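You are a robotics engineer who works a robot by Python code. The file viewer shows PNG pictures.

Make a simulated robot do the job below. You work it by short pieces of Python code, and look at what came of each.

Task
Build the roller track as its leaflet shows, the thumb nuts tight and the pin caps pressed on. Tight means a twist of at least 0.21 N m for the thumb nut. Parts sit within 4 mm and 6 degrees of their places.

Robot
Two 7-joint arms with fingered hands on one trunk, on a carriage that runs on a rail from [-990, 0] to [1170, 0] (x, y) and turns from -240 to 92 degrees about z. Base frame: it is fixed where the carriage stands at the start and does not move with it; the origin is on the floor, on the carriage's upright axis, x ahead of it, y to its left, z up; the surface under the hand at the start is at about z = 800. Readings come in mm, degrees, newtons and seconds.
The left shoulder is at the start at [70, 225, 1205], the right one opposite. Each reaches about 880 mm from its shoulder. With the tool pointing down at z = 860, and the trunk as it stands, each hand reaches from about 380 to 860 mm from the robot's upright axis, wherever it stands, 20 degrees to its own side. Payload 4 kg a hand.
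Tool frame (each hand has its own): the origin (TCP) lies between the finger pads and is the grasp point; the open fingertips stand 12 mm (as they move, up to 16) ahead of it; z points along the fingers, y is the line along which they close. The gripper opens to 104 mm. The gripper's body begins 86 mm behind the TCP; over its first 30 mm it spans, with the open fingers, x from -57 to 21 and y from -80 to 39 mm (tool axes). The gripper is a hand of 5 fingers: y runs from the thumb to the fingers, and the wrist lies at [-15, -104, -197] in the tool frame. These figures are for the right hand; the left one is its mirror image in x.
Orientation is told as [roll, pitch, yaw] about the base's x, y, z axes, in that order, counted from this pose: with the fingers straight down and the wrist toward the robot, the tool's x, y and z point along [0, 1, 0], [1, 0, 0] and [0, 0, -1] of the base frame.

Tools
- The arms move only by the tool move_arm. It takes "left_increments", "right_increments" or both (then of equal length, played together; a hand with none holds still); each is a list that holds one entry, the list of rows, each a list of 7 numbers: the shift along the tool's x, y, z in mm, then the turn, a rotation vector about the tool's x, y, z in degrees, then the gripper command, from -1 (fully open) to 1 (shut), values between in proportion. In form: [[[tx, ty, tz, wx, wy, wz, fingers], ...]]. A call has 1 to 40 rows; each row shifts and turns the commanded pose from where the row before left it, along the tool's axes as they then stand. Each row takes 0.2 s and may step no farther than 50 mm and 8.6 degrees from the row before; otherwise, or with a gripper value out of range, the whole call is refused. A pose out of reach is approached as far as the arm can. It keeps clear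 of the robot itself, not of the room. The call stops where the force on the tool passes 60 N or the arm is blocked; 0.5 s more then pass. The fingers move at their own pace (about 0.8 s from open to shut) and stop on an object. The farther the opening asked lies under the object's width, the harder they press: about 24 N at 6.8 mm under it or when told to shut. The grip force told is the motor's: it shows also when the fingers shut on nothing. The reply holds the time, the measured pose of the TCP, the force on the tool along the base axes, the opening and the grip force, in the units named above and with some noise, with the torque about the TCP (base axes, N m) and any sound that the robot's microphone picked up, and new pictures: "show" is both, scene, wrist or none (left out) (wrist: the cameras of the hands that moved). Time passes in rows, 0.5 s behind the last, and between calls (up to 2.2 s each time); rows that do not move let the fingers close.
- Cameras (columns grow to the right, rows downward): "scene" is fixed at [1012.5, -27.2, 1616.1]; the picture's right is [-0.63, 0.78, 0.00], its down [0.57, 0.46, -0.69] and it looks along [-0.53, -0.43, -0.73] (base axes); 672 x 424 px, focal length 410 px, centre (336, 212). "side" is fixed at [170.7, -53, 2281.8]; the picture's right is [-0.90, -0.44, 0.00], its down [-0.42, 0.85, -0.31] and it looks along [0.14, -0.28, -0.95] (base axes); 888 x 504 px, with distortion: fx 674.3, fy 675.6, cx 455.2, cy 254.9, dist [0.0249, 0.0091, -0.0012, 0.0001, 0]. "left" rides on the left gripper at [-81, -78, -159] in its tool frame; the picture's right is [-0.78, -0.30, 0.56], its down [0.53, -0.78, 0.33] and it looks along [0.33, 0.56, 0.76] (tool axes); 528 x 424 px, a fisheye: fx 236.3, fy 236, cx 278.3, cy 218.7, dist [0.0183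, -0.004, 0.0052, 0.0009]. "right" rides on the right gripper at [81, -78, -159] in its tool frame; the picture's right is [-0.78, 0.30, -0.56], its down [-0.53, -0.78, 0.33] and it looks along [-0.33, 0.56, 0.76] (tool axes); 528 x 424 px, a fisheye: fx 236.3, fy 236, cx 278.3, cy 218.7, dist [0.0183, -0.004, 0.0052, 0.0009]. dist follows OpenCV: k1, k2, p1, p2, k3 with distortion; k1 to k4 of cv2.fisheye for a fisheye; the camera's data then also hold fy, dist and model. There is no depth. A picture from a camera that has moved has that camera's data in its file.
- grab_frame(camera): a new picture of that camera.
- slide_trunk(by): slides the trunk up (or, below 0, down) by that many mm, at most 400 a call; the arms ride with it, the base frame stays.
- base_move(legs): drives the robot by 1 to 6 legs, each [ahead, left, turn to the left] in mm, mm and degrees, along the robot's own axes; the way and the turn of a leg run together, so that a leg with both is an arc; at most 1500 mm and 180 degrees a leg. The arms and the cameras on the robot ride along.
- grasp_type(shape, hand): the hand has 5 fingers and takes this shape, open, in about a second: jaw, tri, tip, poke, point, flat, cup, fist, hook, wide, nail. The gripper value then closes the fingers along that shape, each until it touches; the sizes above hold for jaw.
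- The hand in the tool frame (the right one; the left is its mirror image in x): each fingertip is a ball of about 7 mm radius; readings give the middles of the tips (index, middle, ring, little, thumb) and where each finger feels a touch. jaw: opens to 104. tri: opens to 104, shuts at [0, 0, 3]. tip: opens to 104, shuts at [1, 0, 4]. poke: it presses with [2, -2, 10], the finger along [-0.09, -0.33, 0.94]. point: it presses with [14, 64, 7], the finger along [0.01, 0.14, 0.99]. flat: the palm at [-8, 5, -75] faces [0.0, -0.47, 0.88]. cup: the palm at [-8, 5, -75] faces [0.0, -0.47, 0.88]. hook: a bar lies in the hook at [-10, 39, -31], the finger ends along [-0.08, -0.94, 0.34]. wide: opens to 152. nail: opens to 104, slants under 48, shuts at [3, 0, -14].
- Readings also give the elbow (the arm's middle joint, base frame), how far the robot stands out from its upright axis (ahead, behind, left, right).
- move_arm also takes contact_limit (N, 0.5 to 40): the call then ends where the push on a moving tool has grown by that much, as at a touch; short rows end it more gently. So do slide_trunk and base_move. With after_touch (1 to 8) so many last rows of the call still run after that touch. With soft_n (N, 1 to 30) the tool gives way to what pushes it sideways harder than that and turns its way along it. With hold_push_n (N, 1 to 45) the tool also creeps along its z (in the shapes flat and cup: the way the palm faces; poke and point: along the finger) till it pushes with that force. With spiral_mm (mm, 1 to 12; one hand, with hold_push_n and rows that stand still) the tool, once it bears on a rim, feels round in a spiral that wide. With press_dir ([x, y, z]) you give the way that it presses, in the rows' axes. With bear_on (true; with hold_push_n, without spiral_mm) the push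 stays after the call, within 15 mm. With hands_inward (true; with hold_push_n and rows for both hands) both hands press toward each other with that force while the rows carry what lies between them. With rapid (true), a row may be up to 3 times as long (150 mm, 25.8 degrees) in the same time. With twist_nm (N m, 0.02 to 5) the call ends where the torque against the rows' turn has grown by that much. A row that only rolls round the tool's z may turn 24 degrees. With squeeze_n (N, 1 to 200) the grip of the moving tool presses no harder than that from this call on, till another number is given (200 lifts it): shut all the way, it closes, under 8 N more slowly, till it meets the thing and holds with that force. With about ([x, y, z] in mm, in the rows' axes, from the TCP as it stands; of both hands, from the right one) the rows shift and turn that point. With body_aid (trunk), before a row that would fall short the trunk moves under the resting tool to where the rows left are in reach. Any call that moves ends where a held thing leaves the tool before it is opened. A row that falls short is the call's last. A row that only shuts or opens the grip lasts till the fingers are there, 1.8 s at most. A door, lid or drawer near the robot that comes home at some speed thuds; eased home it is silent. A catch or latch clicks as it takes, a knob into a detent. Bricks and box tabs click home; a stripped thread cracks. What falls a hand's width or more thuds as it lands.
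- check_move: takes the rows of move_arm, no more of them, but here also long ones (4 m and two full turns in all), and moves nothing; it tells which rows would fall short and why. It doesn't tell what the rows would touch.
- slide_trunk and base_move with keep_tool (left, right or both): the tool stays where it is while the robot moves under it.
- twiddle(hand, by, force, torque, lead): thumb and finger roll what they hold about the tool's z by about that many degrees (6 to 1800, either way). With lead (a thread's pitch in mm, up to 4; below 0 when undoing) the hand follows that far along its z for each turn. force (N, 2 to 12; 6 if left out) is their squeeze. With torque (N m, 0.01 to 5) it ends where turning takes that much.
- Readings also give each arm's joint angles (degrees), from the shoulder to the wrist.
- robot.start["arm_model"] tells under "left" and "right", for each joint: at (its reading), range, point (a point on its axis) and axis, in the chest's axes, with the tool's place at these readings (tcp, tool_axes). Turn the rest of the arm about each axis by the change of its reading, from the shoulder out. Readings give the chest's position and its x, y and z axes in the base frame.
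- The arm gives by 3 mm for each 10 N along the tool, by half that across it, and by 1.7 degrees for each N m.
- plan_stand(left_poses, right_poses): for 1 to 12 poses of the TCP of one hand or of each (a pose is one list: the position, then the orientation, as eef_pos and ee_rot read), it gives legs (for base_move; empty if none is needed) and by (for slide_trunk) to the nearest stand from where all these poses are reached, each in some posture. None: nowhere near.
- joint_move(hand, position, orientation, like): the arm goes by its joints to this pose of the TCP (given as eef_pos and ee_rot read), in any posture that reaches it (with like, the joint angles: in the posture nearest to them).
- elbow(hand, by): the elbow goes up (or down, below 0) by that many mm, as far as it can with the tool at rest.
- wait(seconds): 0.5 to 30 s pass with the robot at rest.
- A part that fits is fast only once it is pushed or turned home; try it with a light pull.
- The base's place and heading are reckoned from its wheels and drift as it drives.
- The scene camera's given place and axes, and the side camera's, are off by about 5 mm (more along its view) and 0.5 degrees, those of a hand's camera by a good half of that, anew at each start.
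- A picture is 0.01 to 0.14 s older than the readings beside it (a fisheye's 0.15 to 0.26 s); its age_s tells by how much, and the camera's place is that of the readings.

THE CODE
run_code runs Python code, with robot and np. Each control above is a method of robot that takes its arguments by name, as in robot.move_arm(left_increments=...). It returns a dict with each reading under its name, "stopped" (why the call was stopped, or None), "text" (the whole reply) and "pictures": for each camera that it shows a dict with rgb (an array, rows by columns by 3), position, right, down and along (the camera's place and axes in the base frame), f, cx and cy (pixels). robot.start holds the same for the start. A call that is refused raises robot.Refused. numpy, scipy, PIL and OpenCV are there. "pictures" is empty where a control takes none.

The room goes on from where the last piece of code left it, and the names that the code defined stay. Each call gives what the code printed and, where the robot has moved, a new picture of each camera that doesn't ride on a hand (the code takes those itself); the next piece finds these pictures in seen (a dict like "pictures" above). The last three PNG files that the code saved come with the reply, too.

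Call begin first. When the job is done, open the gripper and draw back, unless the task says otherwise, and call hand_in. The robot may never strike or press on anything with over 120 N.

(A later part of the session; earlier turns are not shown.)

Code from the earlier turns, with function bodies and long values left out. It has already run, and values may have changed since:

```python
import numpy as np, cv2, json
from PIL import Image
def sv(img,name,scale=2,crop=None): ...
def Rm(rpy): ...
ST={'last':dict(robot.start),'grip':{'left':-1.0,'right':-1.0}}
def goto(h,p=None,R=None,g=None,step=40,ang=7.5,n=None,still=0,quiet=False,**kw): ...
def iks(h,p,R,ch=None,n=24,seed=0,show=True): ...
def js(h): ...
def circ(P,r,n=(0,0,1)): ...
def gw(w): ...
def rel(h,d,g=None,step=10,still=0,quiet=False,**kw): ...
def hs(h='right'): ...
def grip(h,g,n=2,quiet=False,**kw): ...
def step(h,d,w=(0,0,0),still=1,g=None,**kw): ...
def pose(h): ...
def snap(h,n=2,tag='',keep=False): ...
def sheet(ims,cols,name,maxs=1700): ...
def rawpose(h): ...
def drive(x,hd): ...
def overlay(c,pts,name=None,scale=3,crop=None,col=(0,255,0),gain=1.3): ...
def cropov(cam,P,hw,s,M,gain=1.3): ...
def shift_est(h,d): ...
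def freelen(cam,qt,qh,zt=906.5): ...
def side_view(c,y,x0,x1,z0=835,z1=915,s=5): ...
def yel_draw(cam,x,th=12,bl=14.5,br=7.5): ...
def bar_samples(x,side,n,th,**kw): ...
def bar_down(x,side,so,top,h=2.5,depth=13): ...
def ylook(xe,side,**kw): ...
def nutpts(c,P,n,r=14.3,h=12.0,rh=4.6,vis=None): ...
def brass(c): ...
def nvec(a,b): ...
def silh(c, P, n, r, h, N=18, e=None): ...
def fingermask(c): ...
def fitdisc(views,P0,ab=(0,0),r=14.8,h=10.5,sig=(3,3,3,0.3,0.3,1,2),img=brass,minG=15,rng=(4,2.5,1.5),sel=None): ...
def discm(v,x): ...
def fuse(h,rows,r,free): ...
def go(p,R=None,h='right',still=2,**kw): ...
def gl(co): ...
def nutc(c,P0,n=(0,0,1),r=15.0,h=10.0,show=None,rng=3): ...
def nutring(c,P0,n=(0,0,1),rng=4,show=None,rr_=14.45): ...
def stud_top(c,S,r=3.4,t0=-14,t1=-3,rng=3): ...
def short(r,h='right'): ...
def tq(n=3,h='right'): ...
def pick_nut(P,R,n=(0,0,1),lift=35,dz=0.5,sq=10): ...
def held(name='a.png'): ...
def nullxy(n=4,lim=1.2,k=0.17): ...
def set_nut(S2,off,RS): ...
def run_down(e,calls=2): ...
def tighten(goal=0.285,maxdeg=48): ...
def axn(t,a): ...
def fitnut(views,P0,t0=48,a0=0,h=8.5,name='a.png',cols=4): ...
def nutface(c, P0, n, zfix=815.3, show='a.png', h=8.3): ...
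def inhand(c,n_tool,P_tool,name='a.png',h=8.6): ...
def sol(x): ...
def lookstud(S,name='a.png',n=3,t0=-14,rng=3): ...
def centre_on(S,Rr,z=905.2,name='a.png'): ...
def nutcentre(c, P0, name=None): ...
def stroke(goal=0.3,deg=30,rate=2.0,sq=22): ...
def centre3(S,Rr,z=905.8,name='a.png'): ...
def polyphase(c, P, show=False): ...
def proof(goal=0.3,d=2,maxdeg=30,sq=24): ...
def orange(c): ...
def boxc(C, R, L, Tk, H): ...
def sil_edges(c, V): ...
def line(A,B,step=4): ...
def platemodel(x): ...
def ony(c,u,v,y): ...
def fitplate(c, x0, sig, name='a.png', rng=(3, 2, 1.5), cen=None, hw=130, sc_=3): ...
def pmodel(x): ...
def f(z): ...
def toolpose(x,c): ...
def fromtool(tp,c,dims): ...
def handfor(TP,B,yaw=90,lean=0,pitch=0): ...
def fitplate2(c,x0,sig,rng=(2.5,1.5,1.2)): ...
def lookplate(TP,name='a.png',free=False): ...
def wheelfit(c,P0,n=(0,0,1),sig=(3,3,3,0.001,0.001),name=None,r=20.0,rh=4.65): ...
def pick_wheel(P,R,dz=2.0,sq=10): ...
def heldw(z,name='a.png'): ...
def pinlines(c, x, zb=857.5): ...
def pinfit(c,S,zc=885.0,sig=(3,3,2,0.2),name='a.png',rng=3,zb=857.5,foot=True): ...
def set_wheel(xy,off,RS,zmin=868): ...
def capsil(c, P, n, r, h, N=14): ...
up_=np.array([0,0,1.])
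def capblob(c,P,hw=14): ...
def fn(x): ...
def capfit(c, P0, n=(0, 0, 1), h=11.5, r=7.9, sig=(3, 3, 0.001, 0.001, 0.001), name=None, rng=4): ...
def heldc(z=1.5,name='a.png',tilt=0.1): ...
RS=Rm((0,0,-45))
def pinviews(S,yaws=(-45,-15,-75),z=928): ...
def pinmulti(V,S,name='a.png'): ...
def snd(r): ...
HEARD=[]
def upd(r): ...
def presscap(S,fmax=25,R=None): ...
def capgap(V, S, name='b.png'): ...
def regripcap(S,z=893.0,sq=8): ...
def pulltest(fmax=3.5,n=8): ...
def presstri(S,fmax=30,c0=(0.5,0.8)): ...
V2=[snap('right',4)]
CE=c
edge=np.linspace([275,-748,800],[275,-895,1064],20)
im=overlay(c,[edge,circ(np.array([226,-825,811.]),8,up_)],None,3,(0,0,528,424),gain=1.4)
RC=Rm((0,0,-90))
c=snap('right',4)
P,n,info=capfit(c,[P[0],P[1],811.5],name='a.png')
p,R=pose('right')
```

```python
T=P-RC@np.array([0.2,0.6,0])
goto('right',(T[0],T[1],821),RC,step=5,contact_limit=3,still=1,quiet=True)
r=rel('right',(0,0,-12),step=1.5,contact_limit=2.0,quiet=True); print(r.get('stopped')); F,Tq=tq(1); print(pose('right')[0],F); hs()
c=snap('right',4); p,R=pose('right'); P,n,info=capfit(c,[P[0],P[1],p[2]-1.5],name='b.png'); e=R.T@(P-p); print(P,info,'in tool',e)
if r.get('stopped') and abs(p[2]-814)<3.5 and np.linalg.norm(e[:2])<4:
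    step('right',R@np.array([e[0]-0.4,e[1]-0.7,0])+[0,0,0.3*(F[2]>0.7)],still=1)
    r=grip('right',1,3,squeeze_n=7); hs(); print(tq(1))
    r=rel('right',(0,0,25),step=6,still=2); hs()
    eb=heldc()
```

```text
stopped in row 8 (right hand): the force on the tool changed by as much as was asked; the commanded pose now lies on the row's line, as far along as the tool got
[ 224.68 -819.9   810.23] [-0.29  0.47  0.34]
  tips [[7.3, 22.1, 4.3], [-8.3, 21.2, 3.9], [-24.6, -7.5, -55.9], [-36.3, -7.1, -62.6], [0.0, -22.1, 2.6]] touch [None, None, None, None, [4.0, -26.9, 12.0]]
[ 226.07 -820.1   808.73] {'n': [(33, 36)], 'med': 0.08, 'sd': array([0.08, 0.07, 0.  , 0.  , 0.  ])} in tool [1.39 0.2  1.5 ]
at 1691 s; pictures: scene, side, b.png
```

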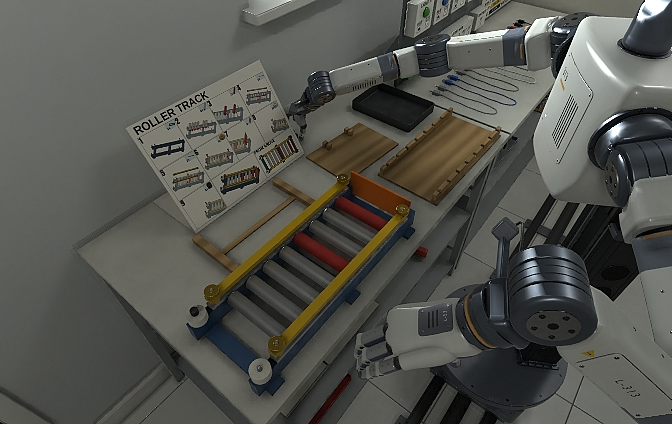

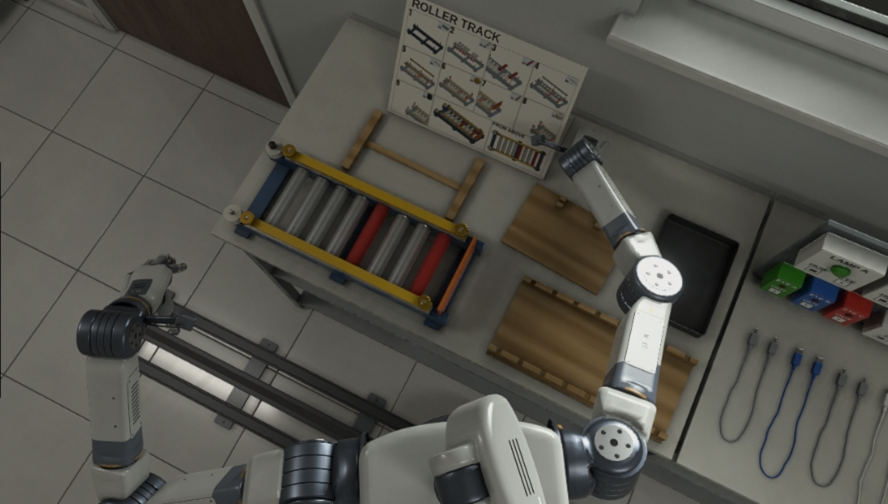

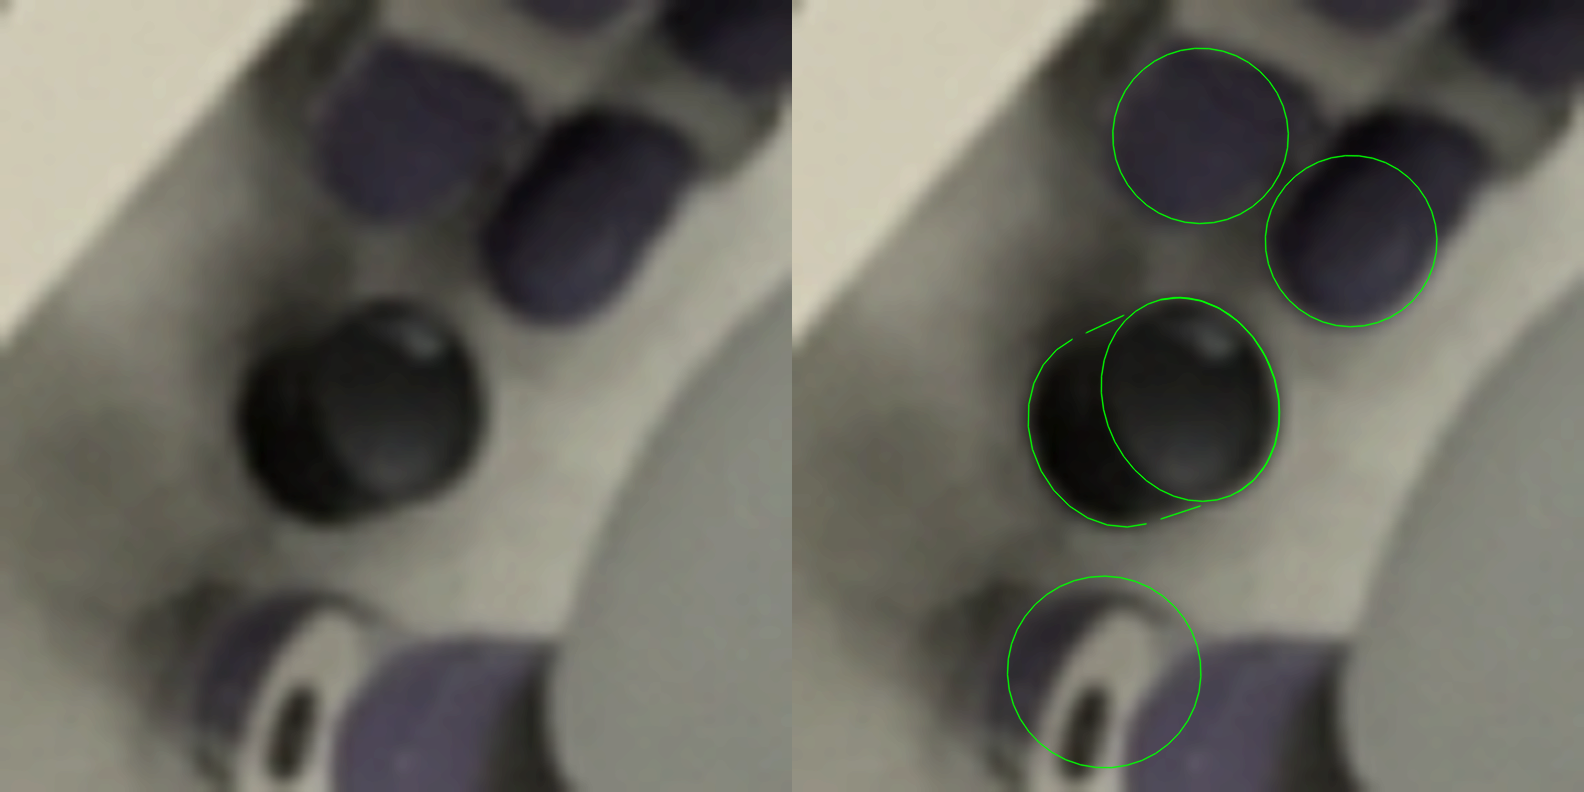

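```python
p,R=pose('right')
step('right',R@np.array([1.0,-0.6,0])+[0,0,0.7],still=1)
c=snap('right',3); p,R=pose('right'); P,n,info=capfit(c,[P[0],P[1],p[2]-1.4]); print(R.T@(P-p)); hs()
r=grip('right',1,3,squeeze_n=7); hs(); print(tq(1))
r=rel('right',(0,0,25),step=6,still=2); hs()
eb=heldc()
```

```text
[0.37 0.8  1.4 ]
  tips [[7.3, 22.1, 4.3], [-8.3, 21.2, 3.9], [-24.6, -7.5, -55.9], [-36.3, -7.1, -62.6], [0.0, -22.1, 2.6]] touch None
right t 1693.1 p [226.0, -819.2, 812.8] r [0.0, 0.2, -90.0] F [0.1, -0.2, 0.7] T [0.0, 0.01, -0.01] w 7.2 g 4.9
  tips [[8.5, 9.5, 4.0], [-8.4, 10.7, 3.9], [-25.1, -7.2, -61.0], [-36.2, -6.6, -66.7], [-0.1, -12.9, 3.0]] touch [[5.4, 5.6, 4.1], [-4.8, 7.6, 4.4], None, None, [-0.5, -6.5, 2.6]]
(array([0.06, 0.13, 0.49]), array([ 0.01,  0.02, -0.01]))
right t 1695.0 p [226.0, -818.7, 838.6] r [0.1, 0.1, -89.9] F [0.0, -0.2, -0.3] T [0.01, 0.0, -0.01] w 6.7 g 4.9
  tips [[8.5, 9.5, 4.0], [-8.3, 10.2, 4.1], [-23.9, -5.7, -63.7], [-35.3, -6.2, -69.3], [-0.1, -12.9, 3.0]] touch [[5.7, 6.4, 4.2], [-5.3, 5.7, 4.2], None, None, [0.9, -6.3, 3.0]]
cap top in tool [ 0.51 -0.41  1.53] bottom [-0.11 -0.54 13.01] tilt [3.09 0.63] [(26, 36)] 0.1
at 1695 s; pictures: scene, side, a.png
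```

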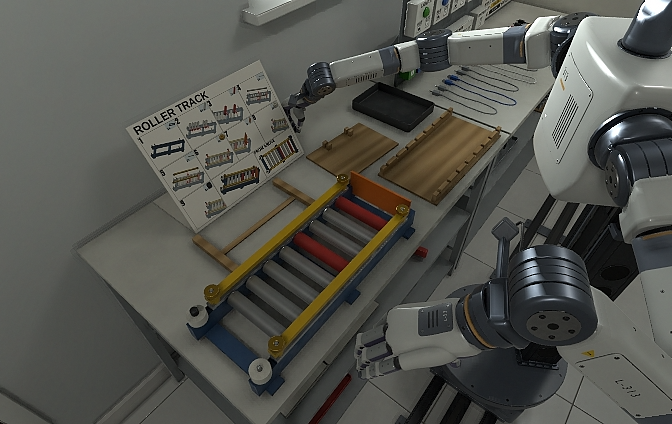

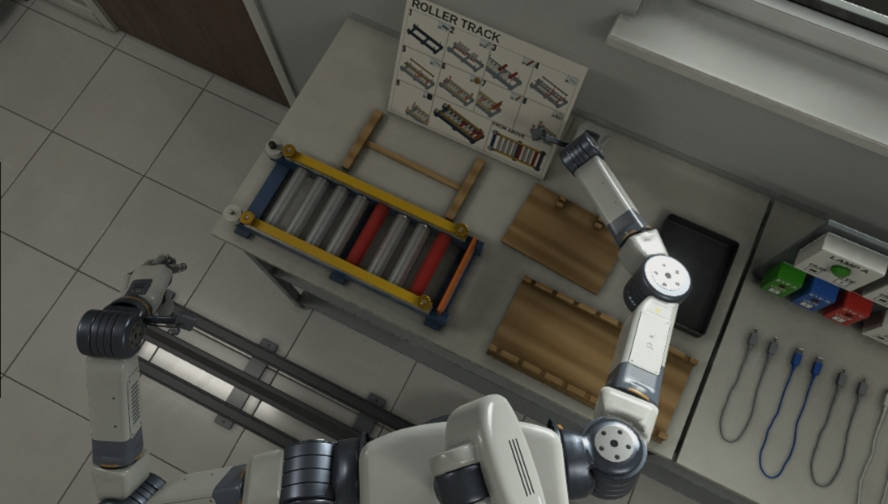

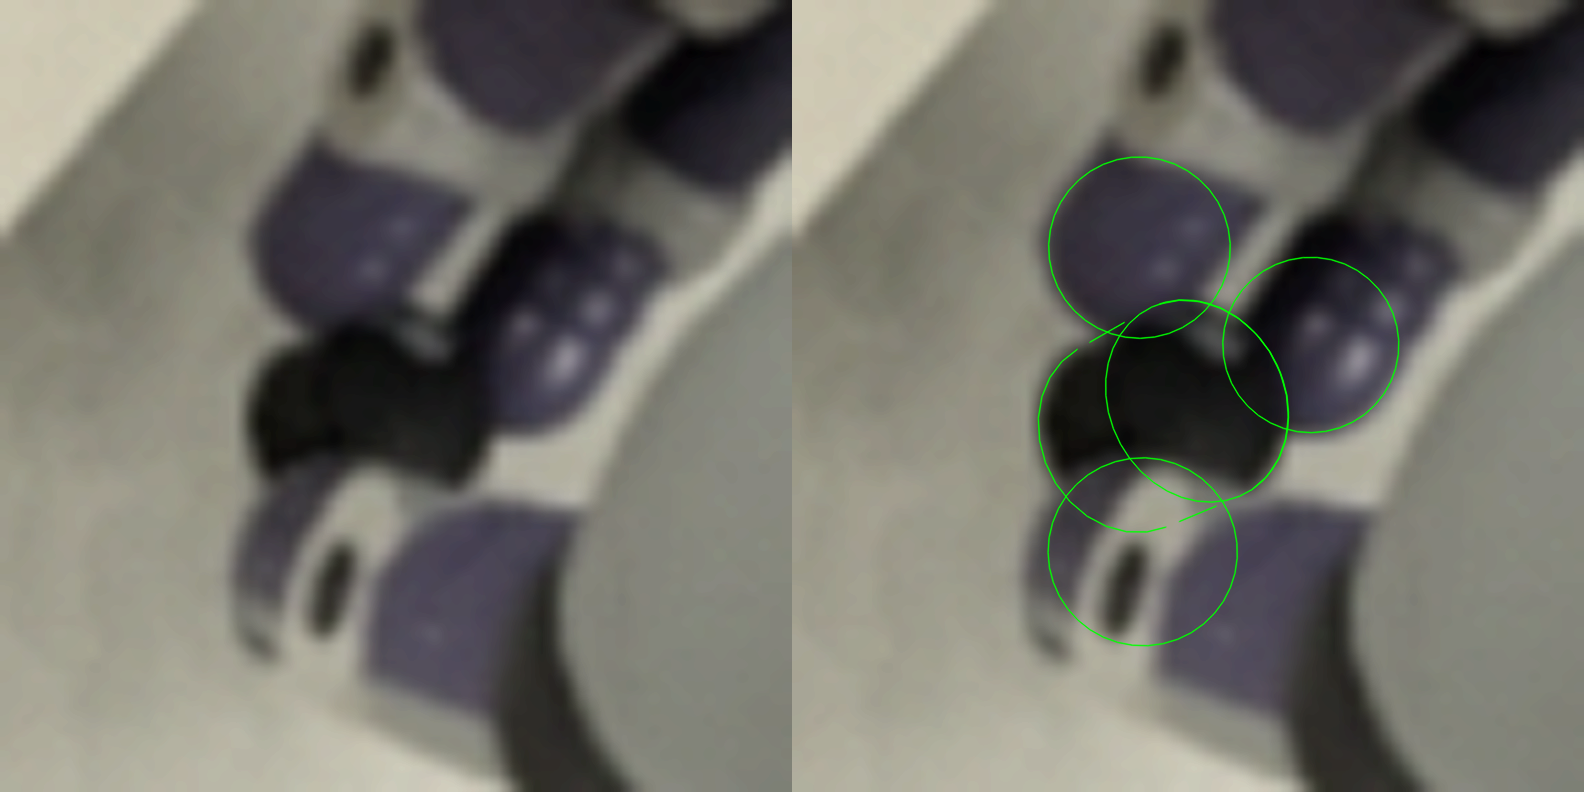

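```python
go((205,-800,880),RC,step=10); go((195,-720,930),Rm((0,0,-80)),step=18); go((230,-620,975),Rm((0,0,-55)),step=20); js('right'); hs()
go((385,-400,980),RS,step=25); js('right'); hs()
eb=heldc(name='b.png')
if ST['last']['right_elbow'][2]>1060 and ST['last']['right_width']>4:
    drive(580,-59.5); hs(); js('right')
```

```text
right q [72.7, 54.6, -73.9, 109.5, 52.5, -70.7, 52.1] elbow [-156.2, -484.5, 1147.2]
  tips [[8.5, 9.5, 4.0], [-8.3, 10.2, 4.1], [-23.9, -5.7, -63.7], [-35.3, -6.2, -69.3], [-0.1, -12.9, 3.0]] touch [[6.0, 5.8, 4.1], [-5.1, 6.8, 4.3], None, None, [1.4, -7.2, 3.5]]
right q [74.6, 22.4, -80.1, 118.9, 43.1, -92.1, 75.4] elbow [32.0, -498.7, 1124.6]
  tips [[9.8, 10.6, 3.8], [-8.3, 10.2, 4.1], [-25.8, -4.7, -64.1], [-35.3, -6.2, -69.3], [1.1, -13.3, 2.4]] touch [[6.5, 5.4, 4.3], [-5.1, 6.4, 3.3], None, None, [1.5, -6.9, 2.4]]
cap top in tool [ 0.19 -0.43  1.47] bottom [ 0.48 -0.66 12.97] tilt [-1.46  1.17] [(28, 36)] 0.09
[576.2, -3.2, -59.5] None [ 578.37    0.27 1204.63]
left t 1706.3 p [1210.9, -95.9, 1079.9] r [-0.1, 0.0, -59.6] F [0.5, 0.2, 0.3] T [0.0, -0.02, 0.02] w 103.8 g 0.1
right t 1706.3 p [837.1, -397.5, 979.3] r [-0.1, 0.1, -44.6] F [-0.3, -1.0, -0.2] T [-0.06, 0.0, -0.03] w 7.9 g 4.9
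  tips [[8.9, 10.1, 3.7], [-8.3, 10.2, 4.1], [-25.8, -4.7, -64.1], [-35.3, -6.2, -69.3], [0.2, -13.6, 2.2]] touch [[5.7, 6.2, 4.1], [-5.0, 7.3, 4.3], None, None, [-0.9, -6.3, 3.2]]
right q [74.6, 22.4, -80.1, 118.9, 43.1, -92.0, 75.4] elbow [480.9, -500.0, 1120.2]
at 1706 s; pictures: scene, side, b.png
```

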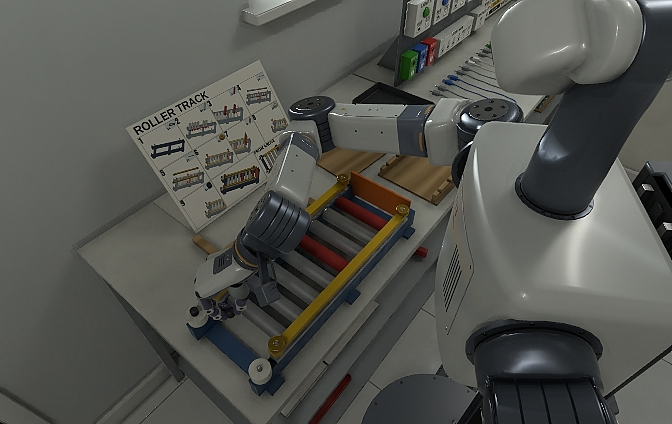

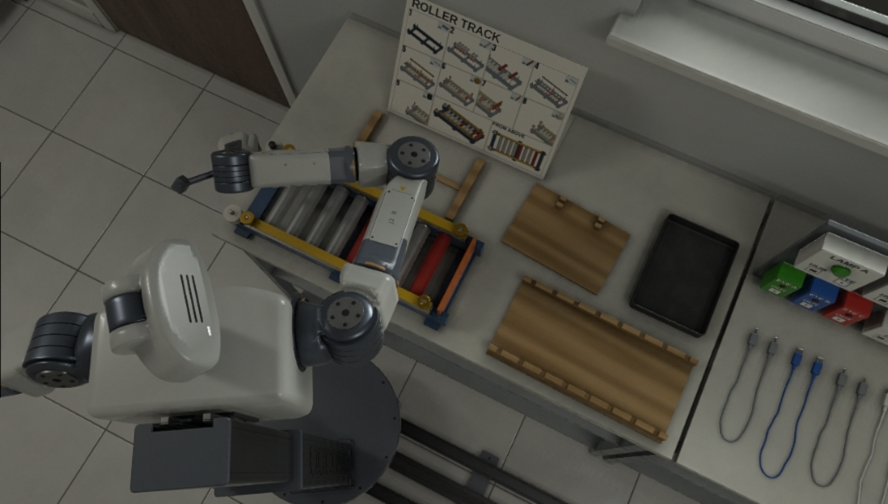

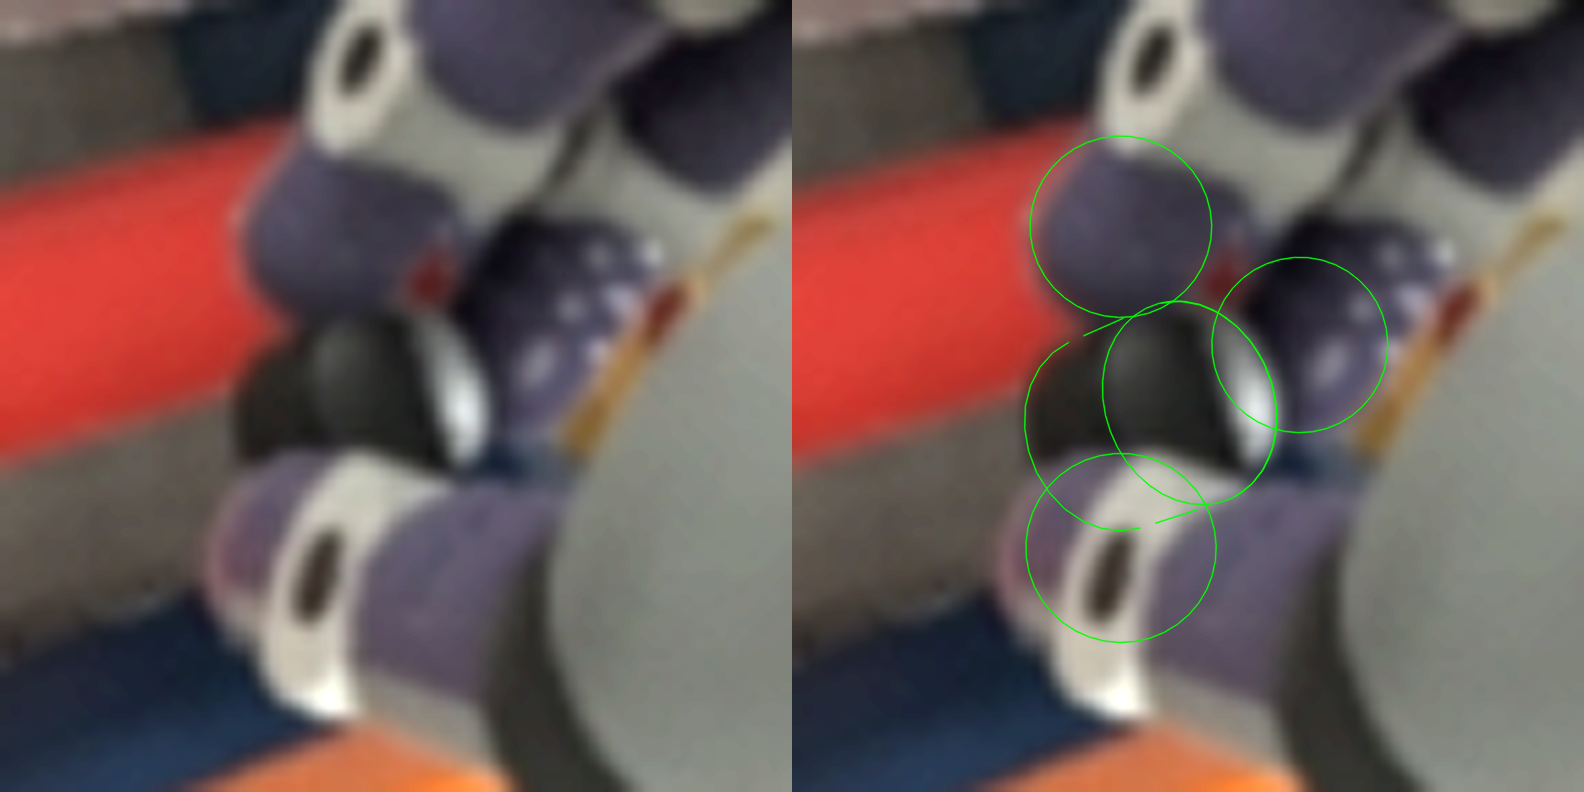

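```python
go((850,-335,945),RS,step=15); js('right')
V=pinviews((857,-325),yaws=(-20,-45),z=930)
ims=[]
for c in V:
    Pw,n,info=wheelfit(c,[857,-325,877],sig=(3,3,0.001,.001,.001)); Pw2,n,info2=wheelfit(c,[857,-325,877],sig=(3,3,4,.001,.001)); print('wheel',Pw,Pw2,info['med'])
    x,im=pinfit(c,Pw[:2],zc=884.5,zb=877,foot=False,name=None,sig=(3,3,0.001,0.2),rng=1); ims+=[im,cropov(c,Pw,30,13,[circ(Pw,20,up_),circ(Pw,4.65,up_)],gain=1.5)]
sheet(ims,2,'a.png'); eb=heldc(name='b.png',tilt=0.05)
```

```text
right q [70.5, 14.5, -84.9, 120.4, 36.3, -97.3, 83.7] elbow [525.4, -479.2, 1096.0]
right q [71.3, 20.7, -86.8, 120.4, 41.0, -76.5, 61.3] elbow [487.6, -492.8, 1102.0]
right q [69.0, 12.6, -86.5, 119.5, 34.0, -97.4, 84.7] elbow [533.4, -473.4, 1086.0]
wheel [ 855.19 -323.75  877.  ] [ 855.44 -324.31  875.61] 0.26
pin [ 856.59 -323.99  884.5     4.19] {'n': [(25, 32)], 'med': 0.09, 'sd': array([0.3 , 0.19, 0.  , 0.2 ])}
wheel [ 855.49 -324.66  877.  ] [ 855.48 -324.31  877.78] 0.32
pin [ 856.86 -324.59  884.5     4.28] {'n': [(31, 32)], 'med': 0.08, 'sd': array([0.07, 0.16, 0.  , 0.07])}
cap top in tool [-0.36 -0.21  1.48] bottom [-0.15 -0.38 12.98] tilt [-1.06  0.85] [(16, 36)] 0.13
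at 1711 s; pictures: scene, side, a.png, b.png
```

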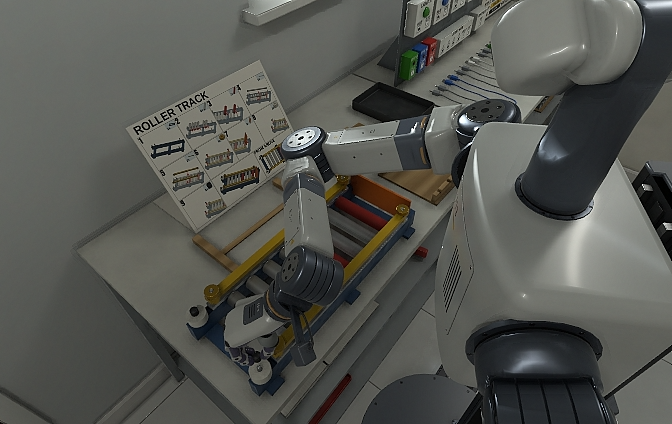

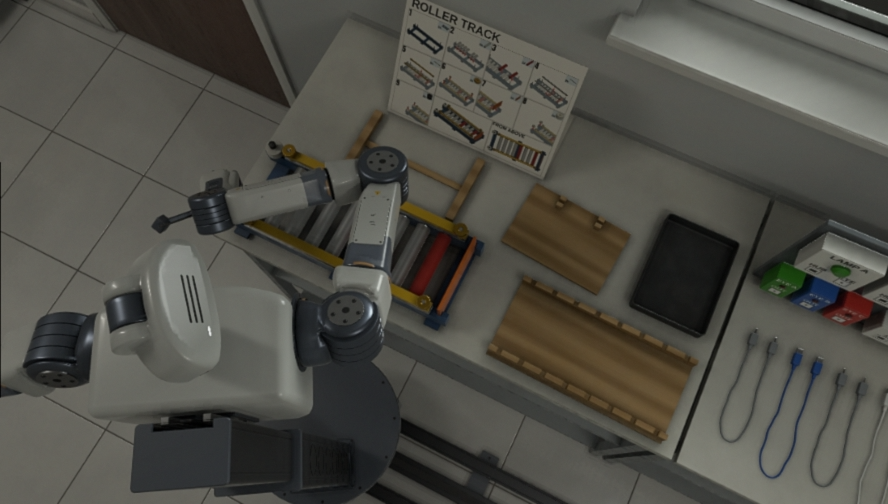

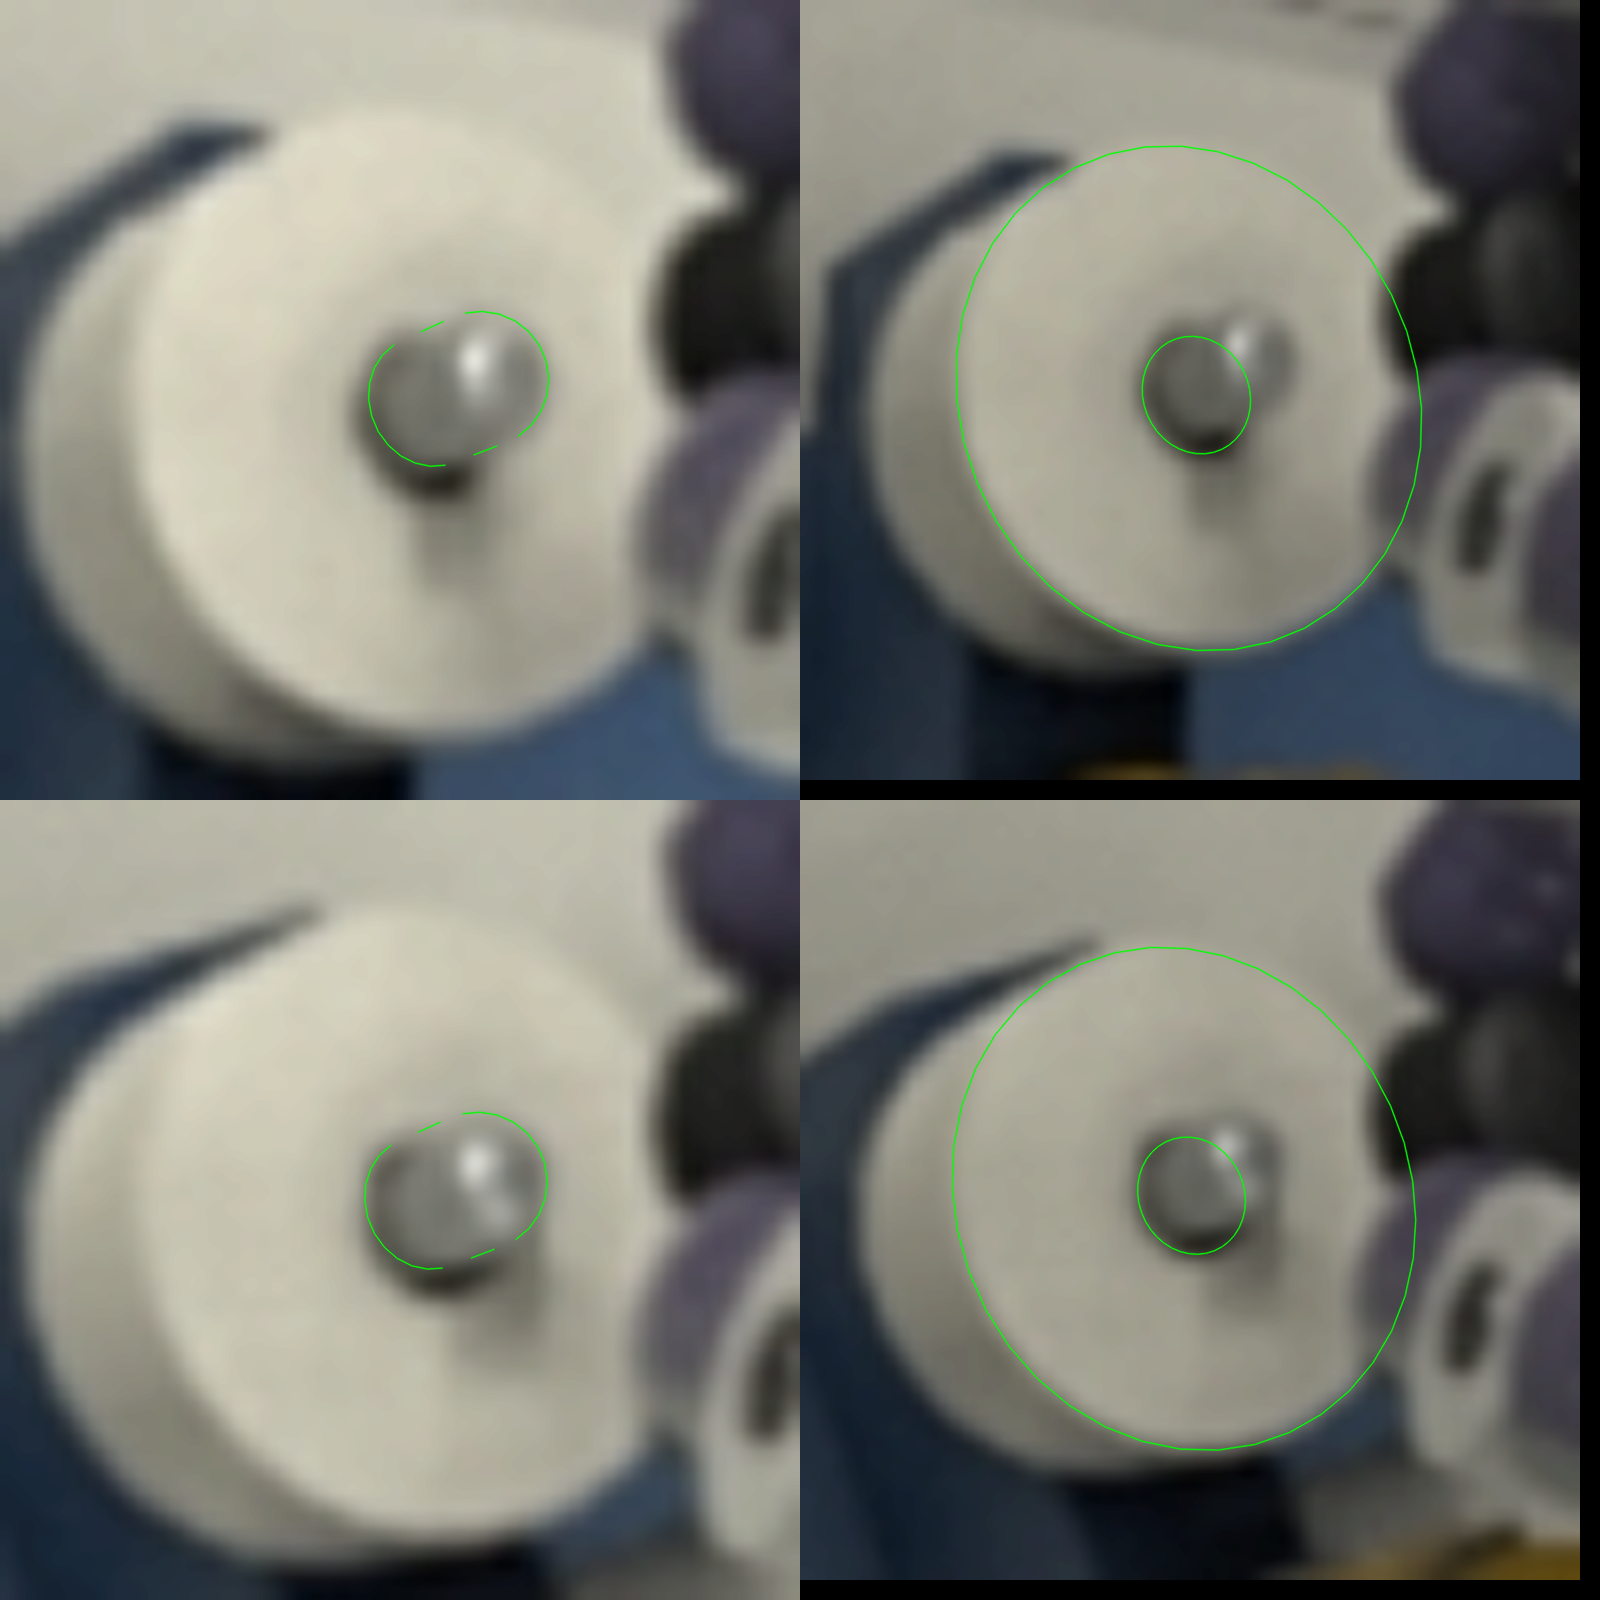

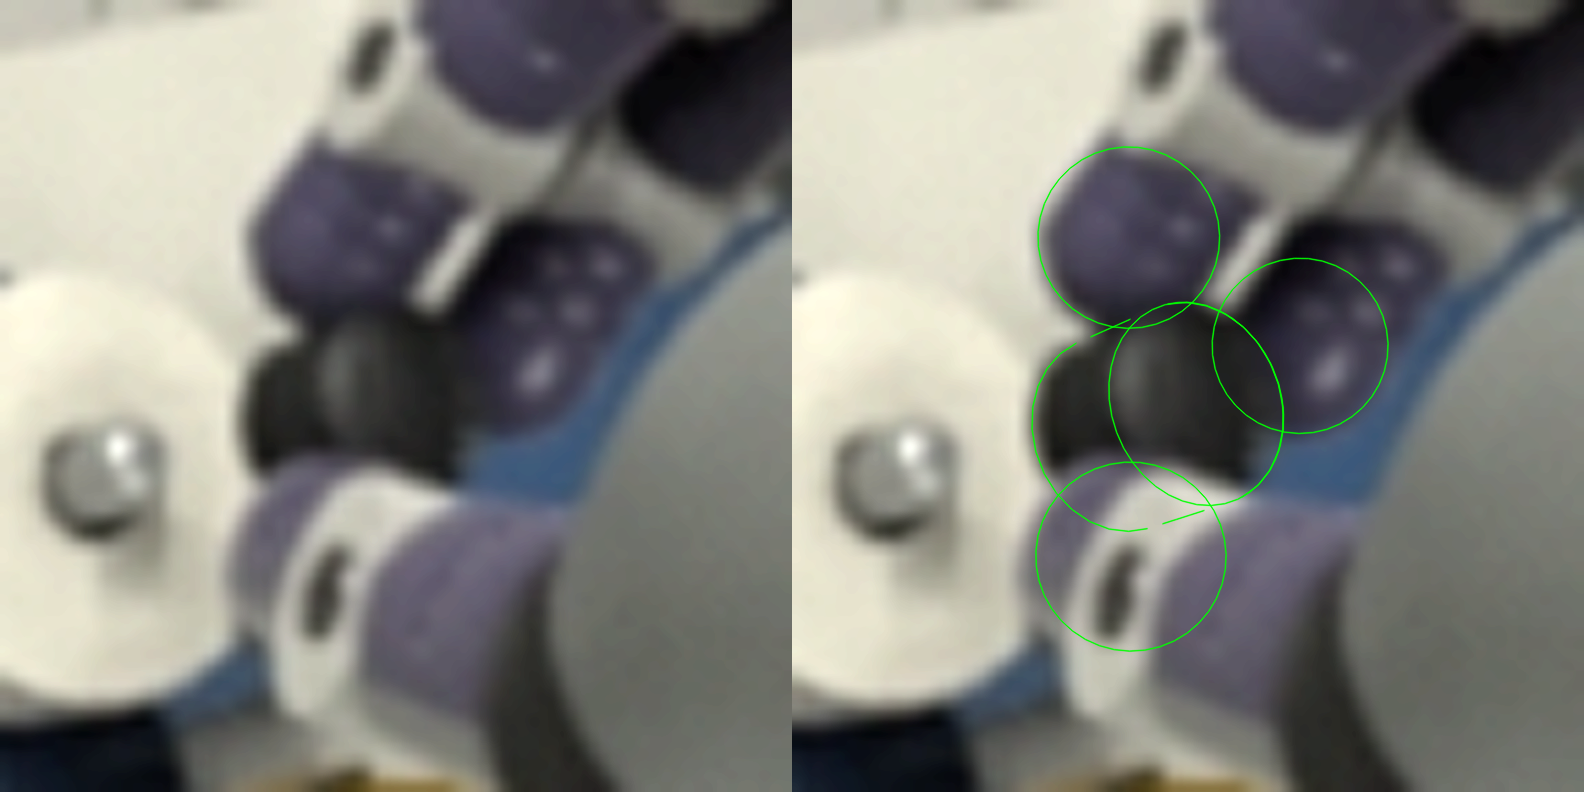

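```python
go((857.3,-324.8,916),RS,step=6); print(np.mean([upd(robot.wait(seconds=0.5))['right_eef_pos'] for i in range(3)],0),pose('right')[0])
rel('right',(0,0,-9),step=4,contact_limit=2,quiet=True)
z=pose('right')[0][2]
r=rel('right',(0,0,890-z),step=1.0,contact_limit=2,quiet=True); print(r.get('stopped')); F,Tq=tq(2); print(pose('right')[0],F); hs()
eb=heldc(tilt=0.1)
```

```text
[ 857.2  -324.77  918.2 ] [ 857.34 -324.62  916.4 ]
stopped in row 11 (right hand): the force on the tool changed by as much as was asked; the commanded pose now lies on the row's line, as far along as the tool got
[ 856.76 -323.93  899.13] [-1.12  1.65 -0.49]
  tips [[8.9, 10.1, 3.7], [-8.5, 10.4, 4.0], [-24.7, -4.8, -65.3], [-37.2, -5.4, -71.0], [0.8, -13.8, 2.8]] touch [[6.1, 6.3, 4.3], [-5.9, 5.8, 3.8], None, None, [0.6, -8.1, 4.1]]
cap top in tool [-0.29 -1.22  1.46] bottom [ 0.19 -1.54 12.94] tilt [-2.42  1.6 ] [(15, 36)] 0.21
at 1719 s; pictures: scene, side, a.png
```

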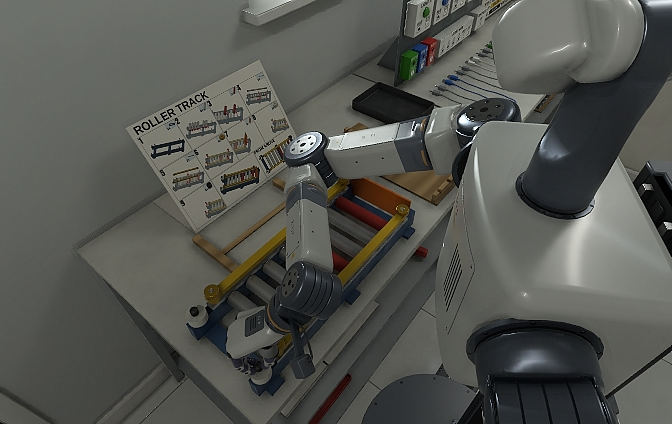

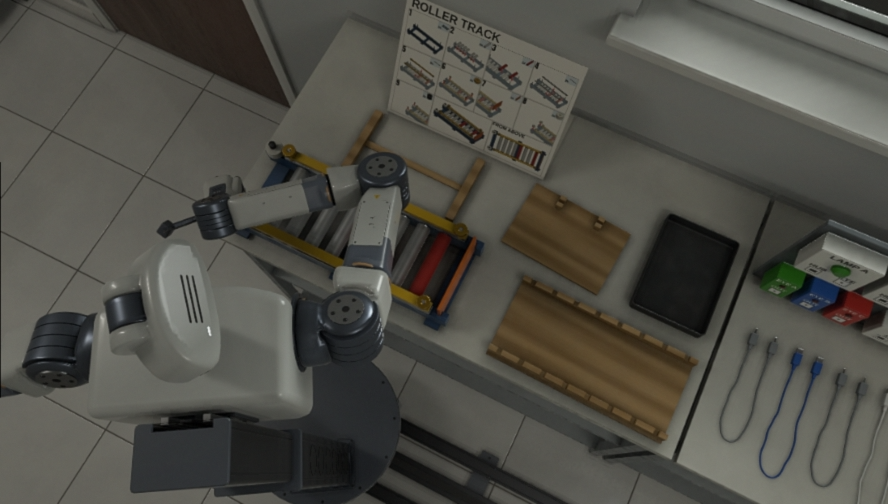

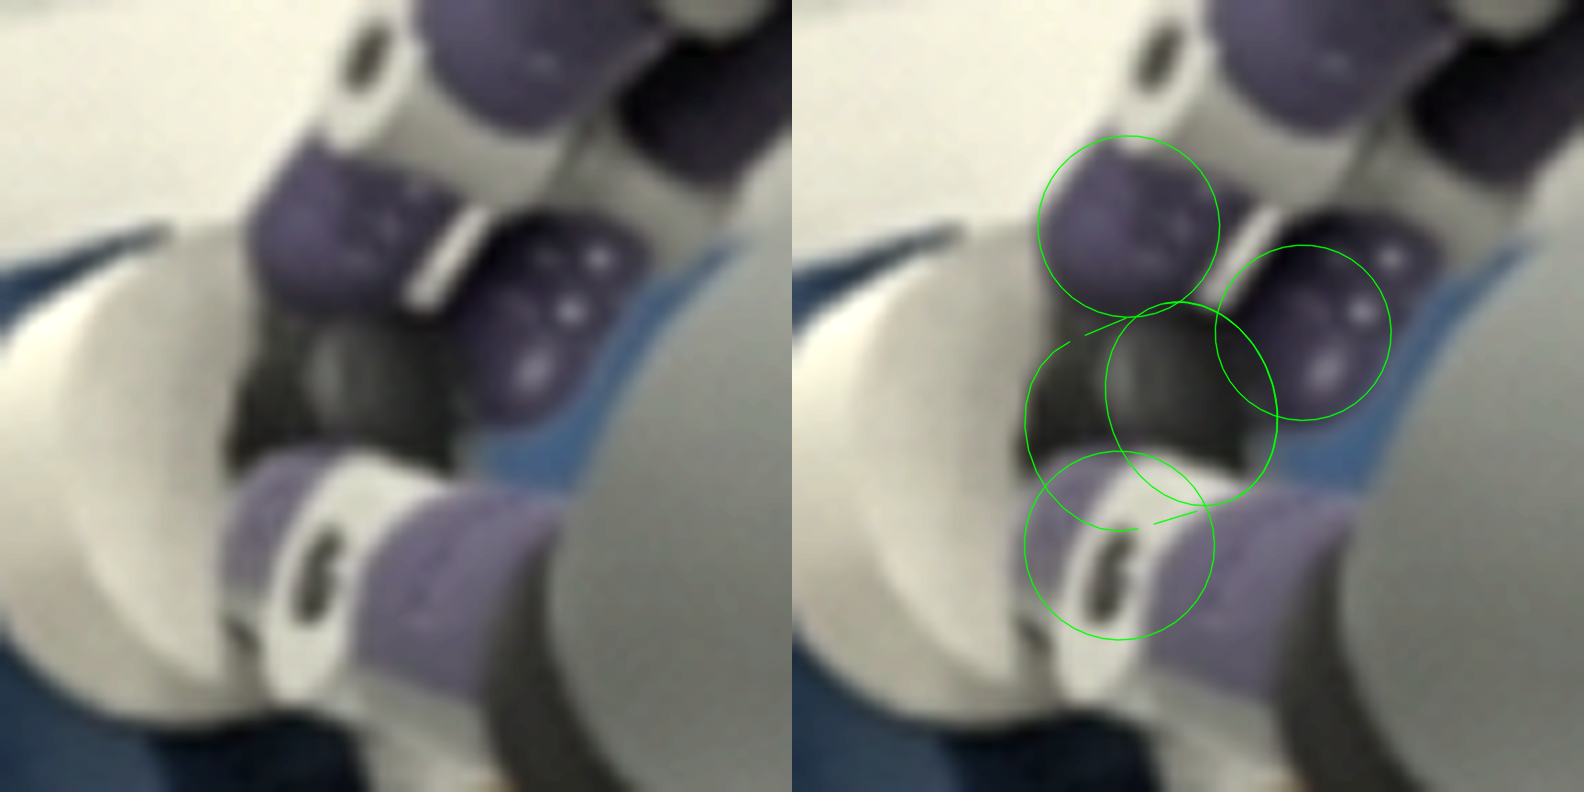

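```python
step('right',(-0.5,0.8,0),still=1); print(tq(2)[0])
for i in range(5):
    z=pose('right')[0][2]
    r=rel('right',(0,0,889.5-z),step=1.0,contact_limit=2,quiet=True); F,Tq=tq(2); print(rawpose('right')[0],F,r.get('stopped') is not None); hs()
    if not r.get('stopped'): break
    if np.hypot(*F[:2])>1.0: print('null',nullxy(lim=0.9,k=0.35))
    else: break
eb=heldc(tilt=0.1)
```

```text
[-0.78  0.95 -0.36]
[ 856.86 -323.23  895.13] [-0.57  0.29  0.56] True
  tips [[8.4, 9.9, 3.6], [-8.7, 10.6, 3.3], [-25.0, -4.3, -66.5], [-36.9, -4.6, -71.0], [0.9, -12.7, 2.7]] touch [[5.9, 6.3, 4.1], [-4.7, 6.2, 3.1], None, None, [1.6, -6.3, 3.4]]
cap top in tool [-0.29  0.62  1.51] bottom [ 1.64  2.94 12.61] tilt [ -9.63 -11.59] [(22, 36)] 0.42
at 1723 s; pictures: scene, side, a.png
```

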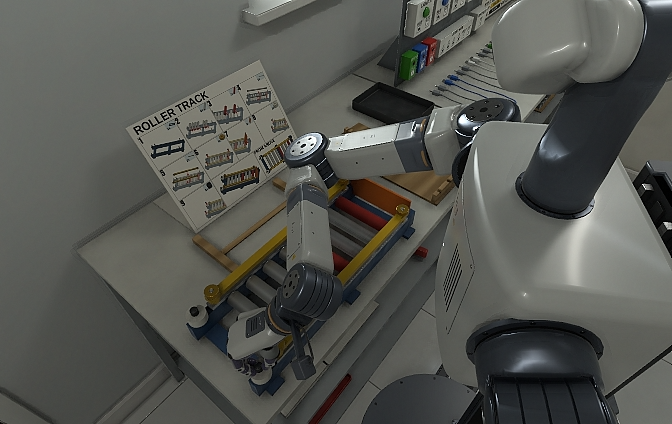

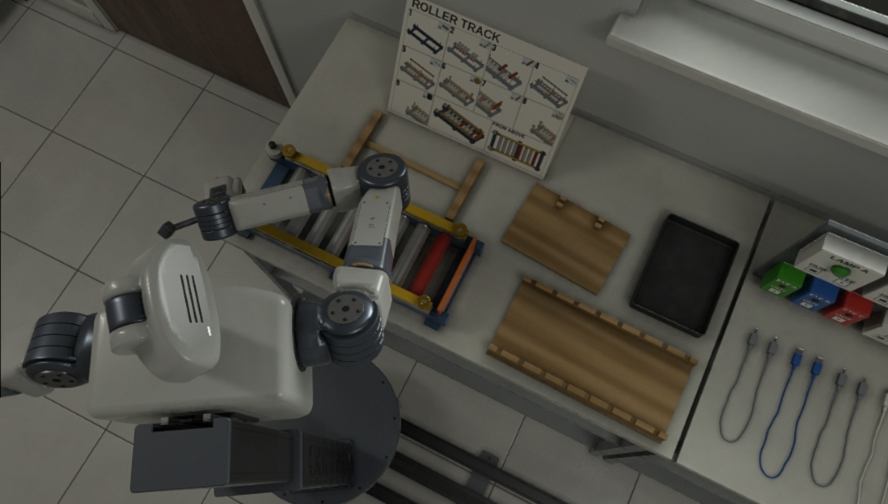

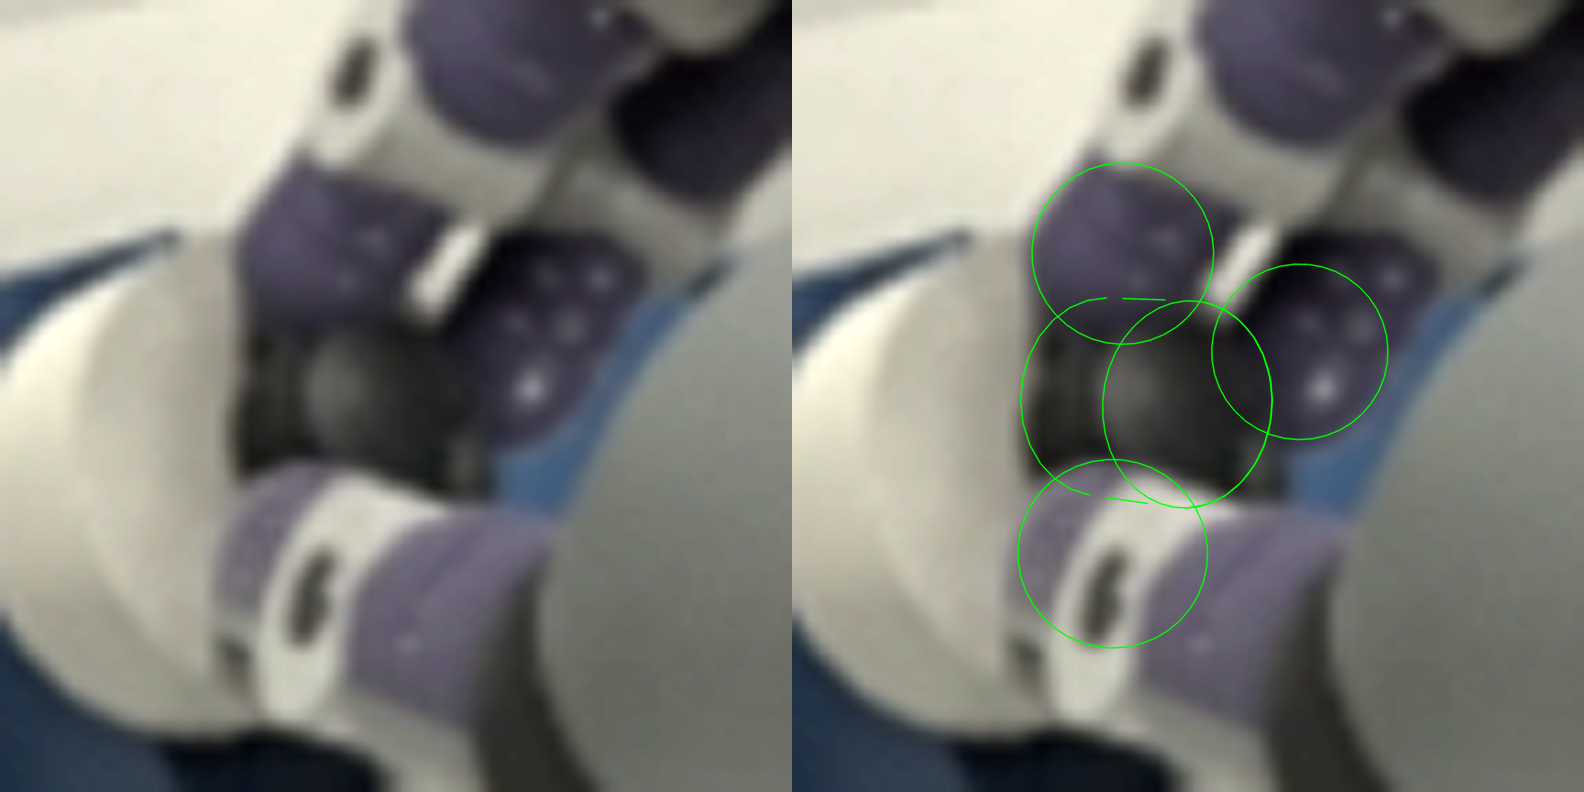

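```python
n0=len(HEARD)
for i in range(9):
    r=step('right',(0,0,-0.8),still=2); F,Tq=tq(1); print(rawpose('right')[0],F.round(1),ST['last']['right_width'],ST['last'].get('right_touch'))
    if F[2]>7 or len(HEARD)>n0: break
hs(); eb=heldc(tilt=0.05)
```

```text
[ 856.86 -323.23  895.13] [-0.8  0.8  0.3] 7.3 [[5.4, 6.5, 3.8], [-4.9, 5.9, 2.9], None, None, [1.3, -7.2, 3.1]]
[ 856.96 -323.63  895.13] [-0.2  0.3  2.2] 7.5 [[6.2, 6.4, 2.9], [-4.7, 6.5, 4.4], None, None, [0.1, -6.8, 3.3]]
[ 856.96 -323.53  894.93] [-0.2  0.2  2.2] 7.5 [[5.6, 6.4, 3.4], [-4.8, 7.4, 3.0], None, None, [0.1, -7.4, 3.0]]
[ 856.46 -323.63  893.63] [-0.1  0.1  3.9] 7.5 [[6.3, 6.4, 2.5], [-5.0, 7.3, 3.1], None, None, [0.4, -6.7, 3.4]]
[ 856.36 -323.63  893.23] [-0.7 -0.6  4.2] 7.5 [[6.8, 6.0, 2.6], [-4.6, 7.5, 2.0], None, None, [1.7, -7.3, 2.6]]
[ 856.76 -323.83  893.63] [-1.2 -0.2  4.4] 7.5 [[6.0, 5.8, 3.3], [-5.1, 7.8, 1.9], None, None, [1.4, -6.9, 1.5]]
[ 856.56 -322.73  893.23] [-1.4  1.   5.1] 8.0 [[6.0, 6.0, 2.8], [-5.2, 6.7, 2.0], None, None, [-0.1, -7.5, 1.1]]
[ 856.66 -322.73  893.23] [-1.8  1.2  5.4] 8.0 [[6.4, 6.5, 3.1], [-4.3, 7.2, 2.4], None, None, [0.3, -7.9, 1.7]]
[ 856.56 -322.53  891.63] [-0.4  1.1  5.9] 8.2 [[5.7, 6.1, 2.4], [-4.9, 6.3, 2.3], None, None, [0.3, -7.0, 1.7]]
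  tips [[8.5, 9.1, 3.9], [-9.4, 10.3, 2.5], [-25.0, -4.3, -66.5], [-36.9, -4.6, -71.0], [-0.3, -11.2, 3.2]] touch [[5.7, 6.1, 2.4], [-4.9, 6.3, 2.3], None, None, [0.3, -7.0, 1.7]]
cap top in tool [-0.45  3.4   1.5 ] bottom [-0.3   3.33 13.  ] tilt [-0.73  0.36] [(22, 36)] 0.31
at 1735 s; pictures: scene, side, a.png
```

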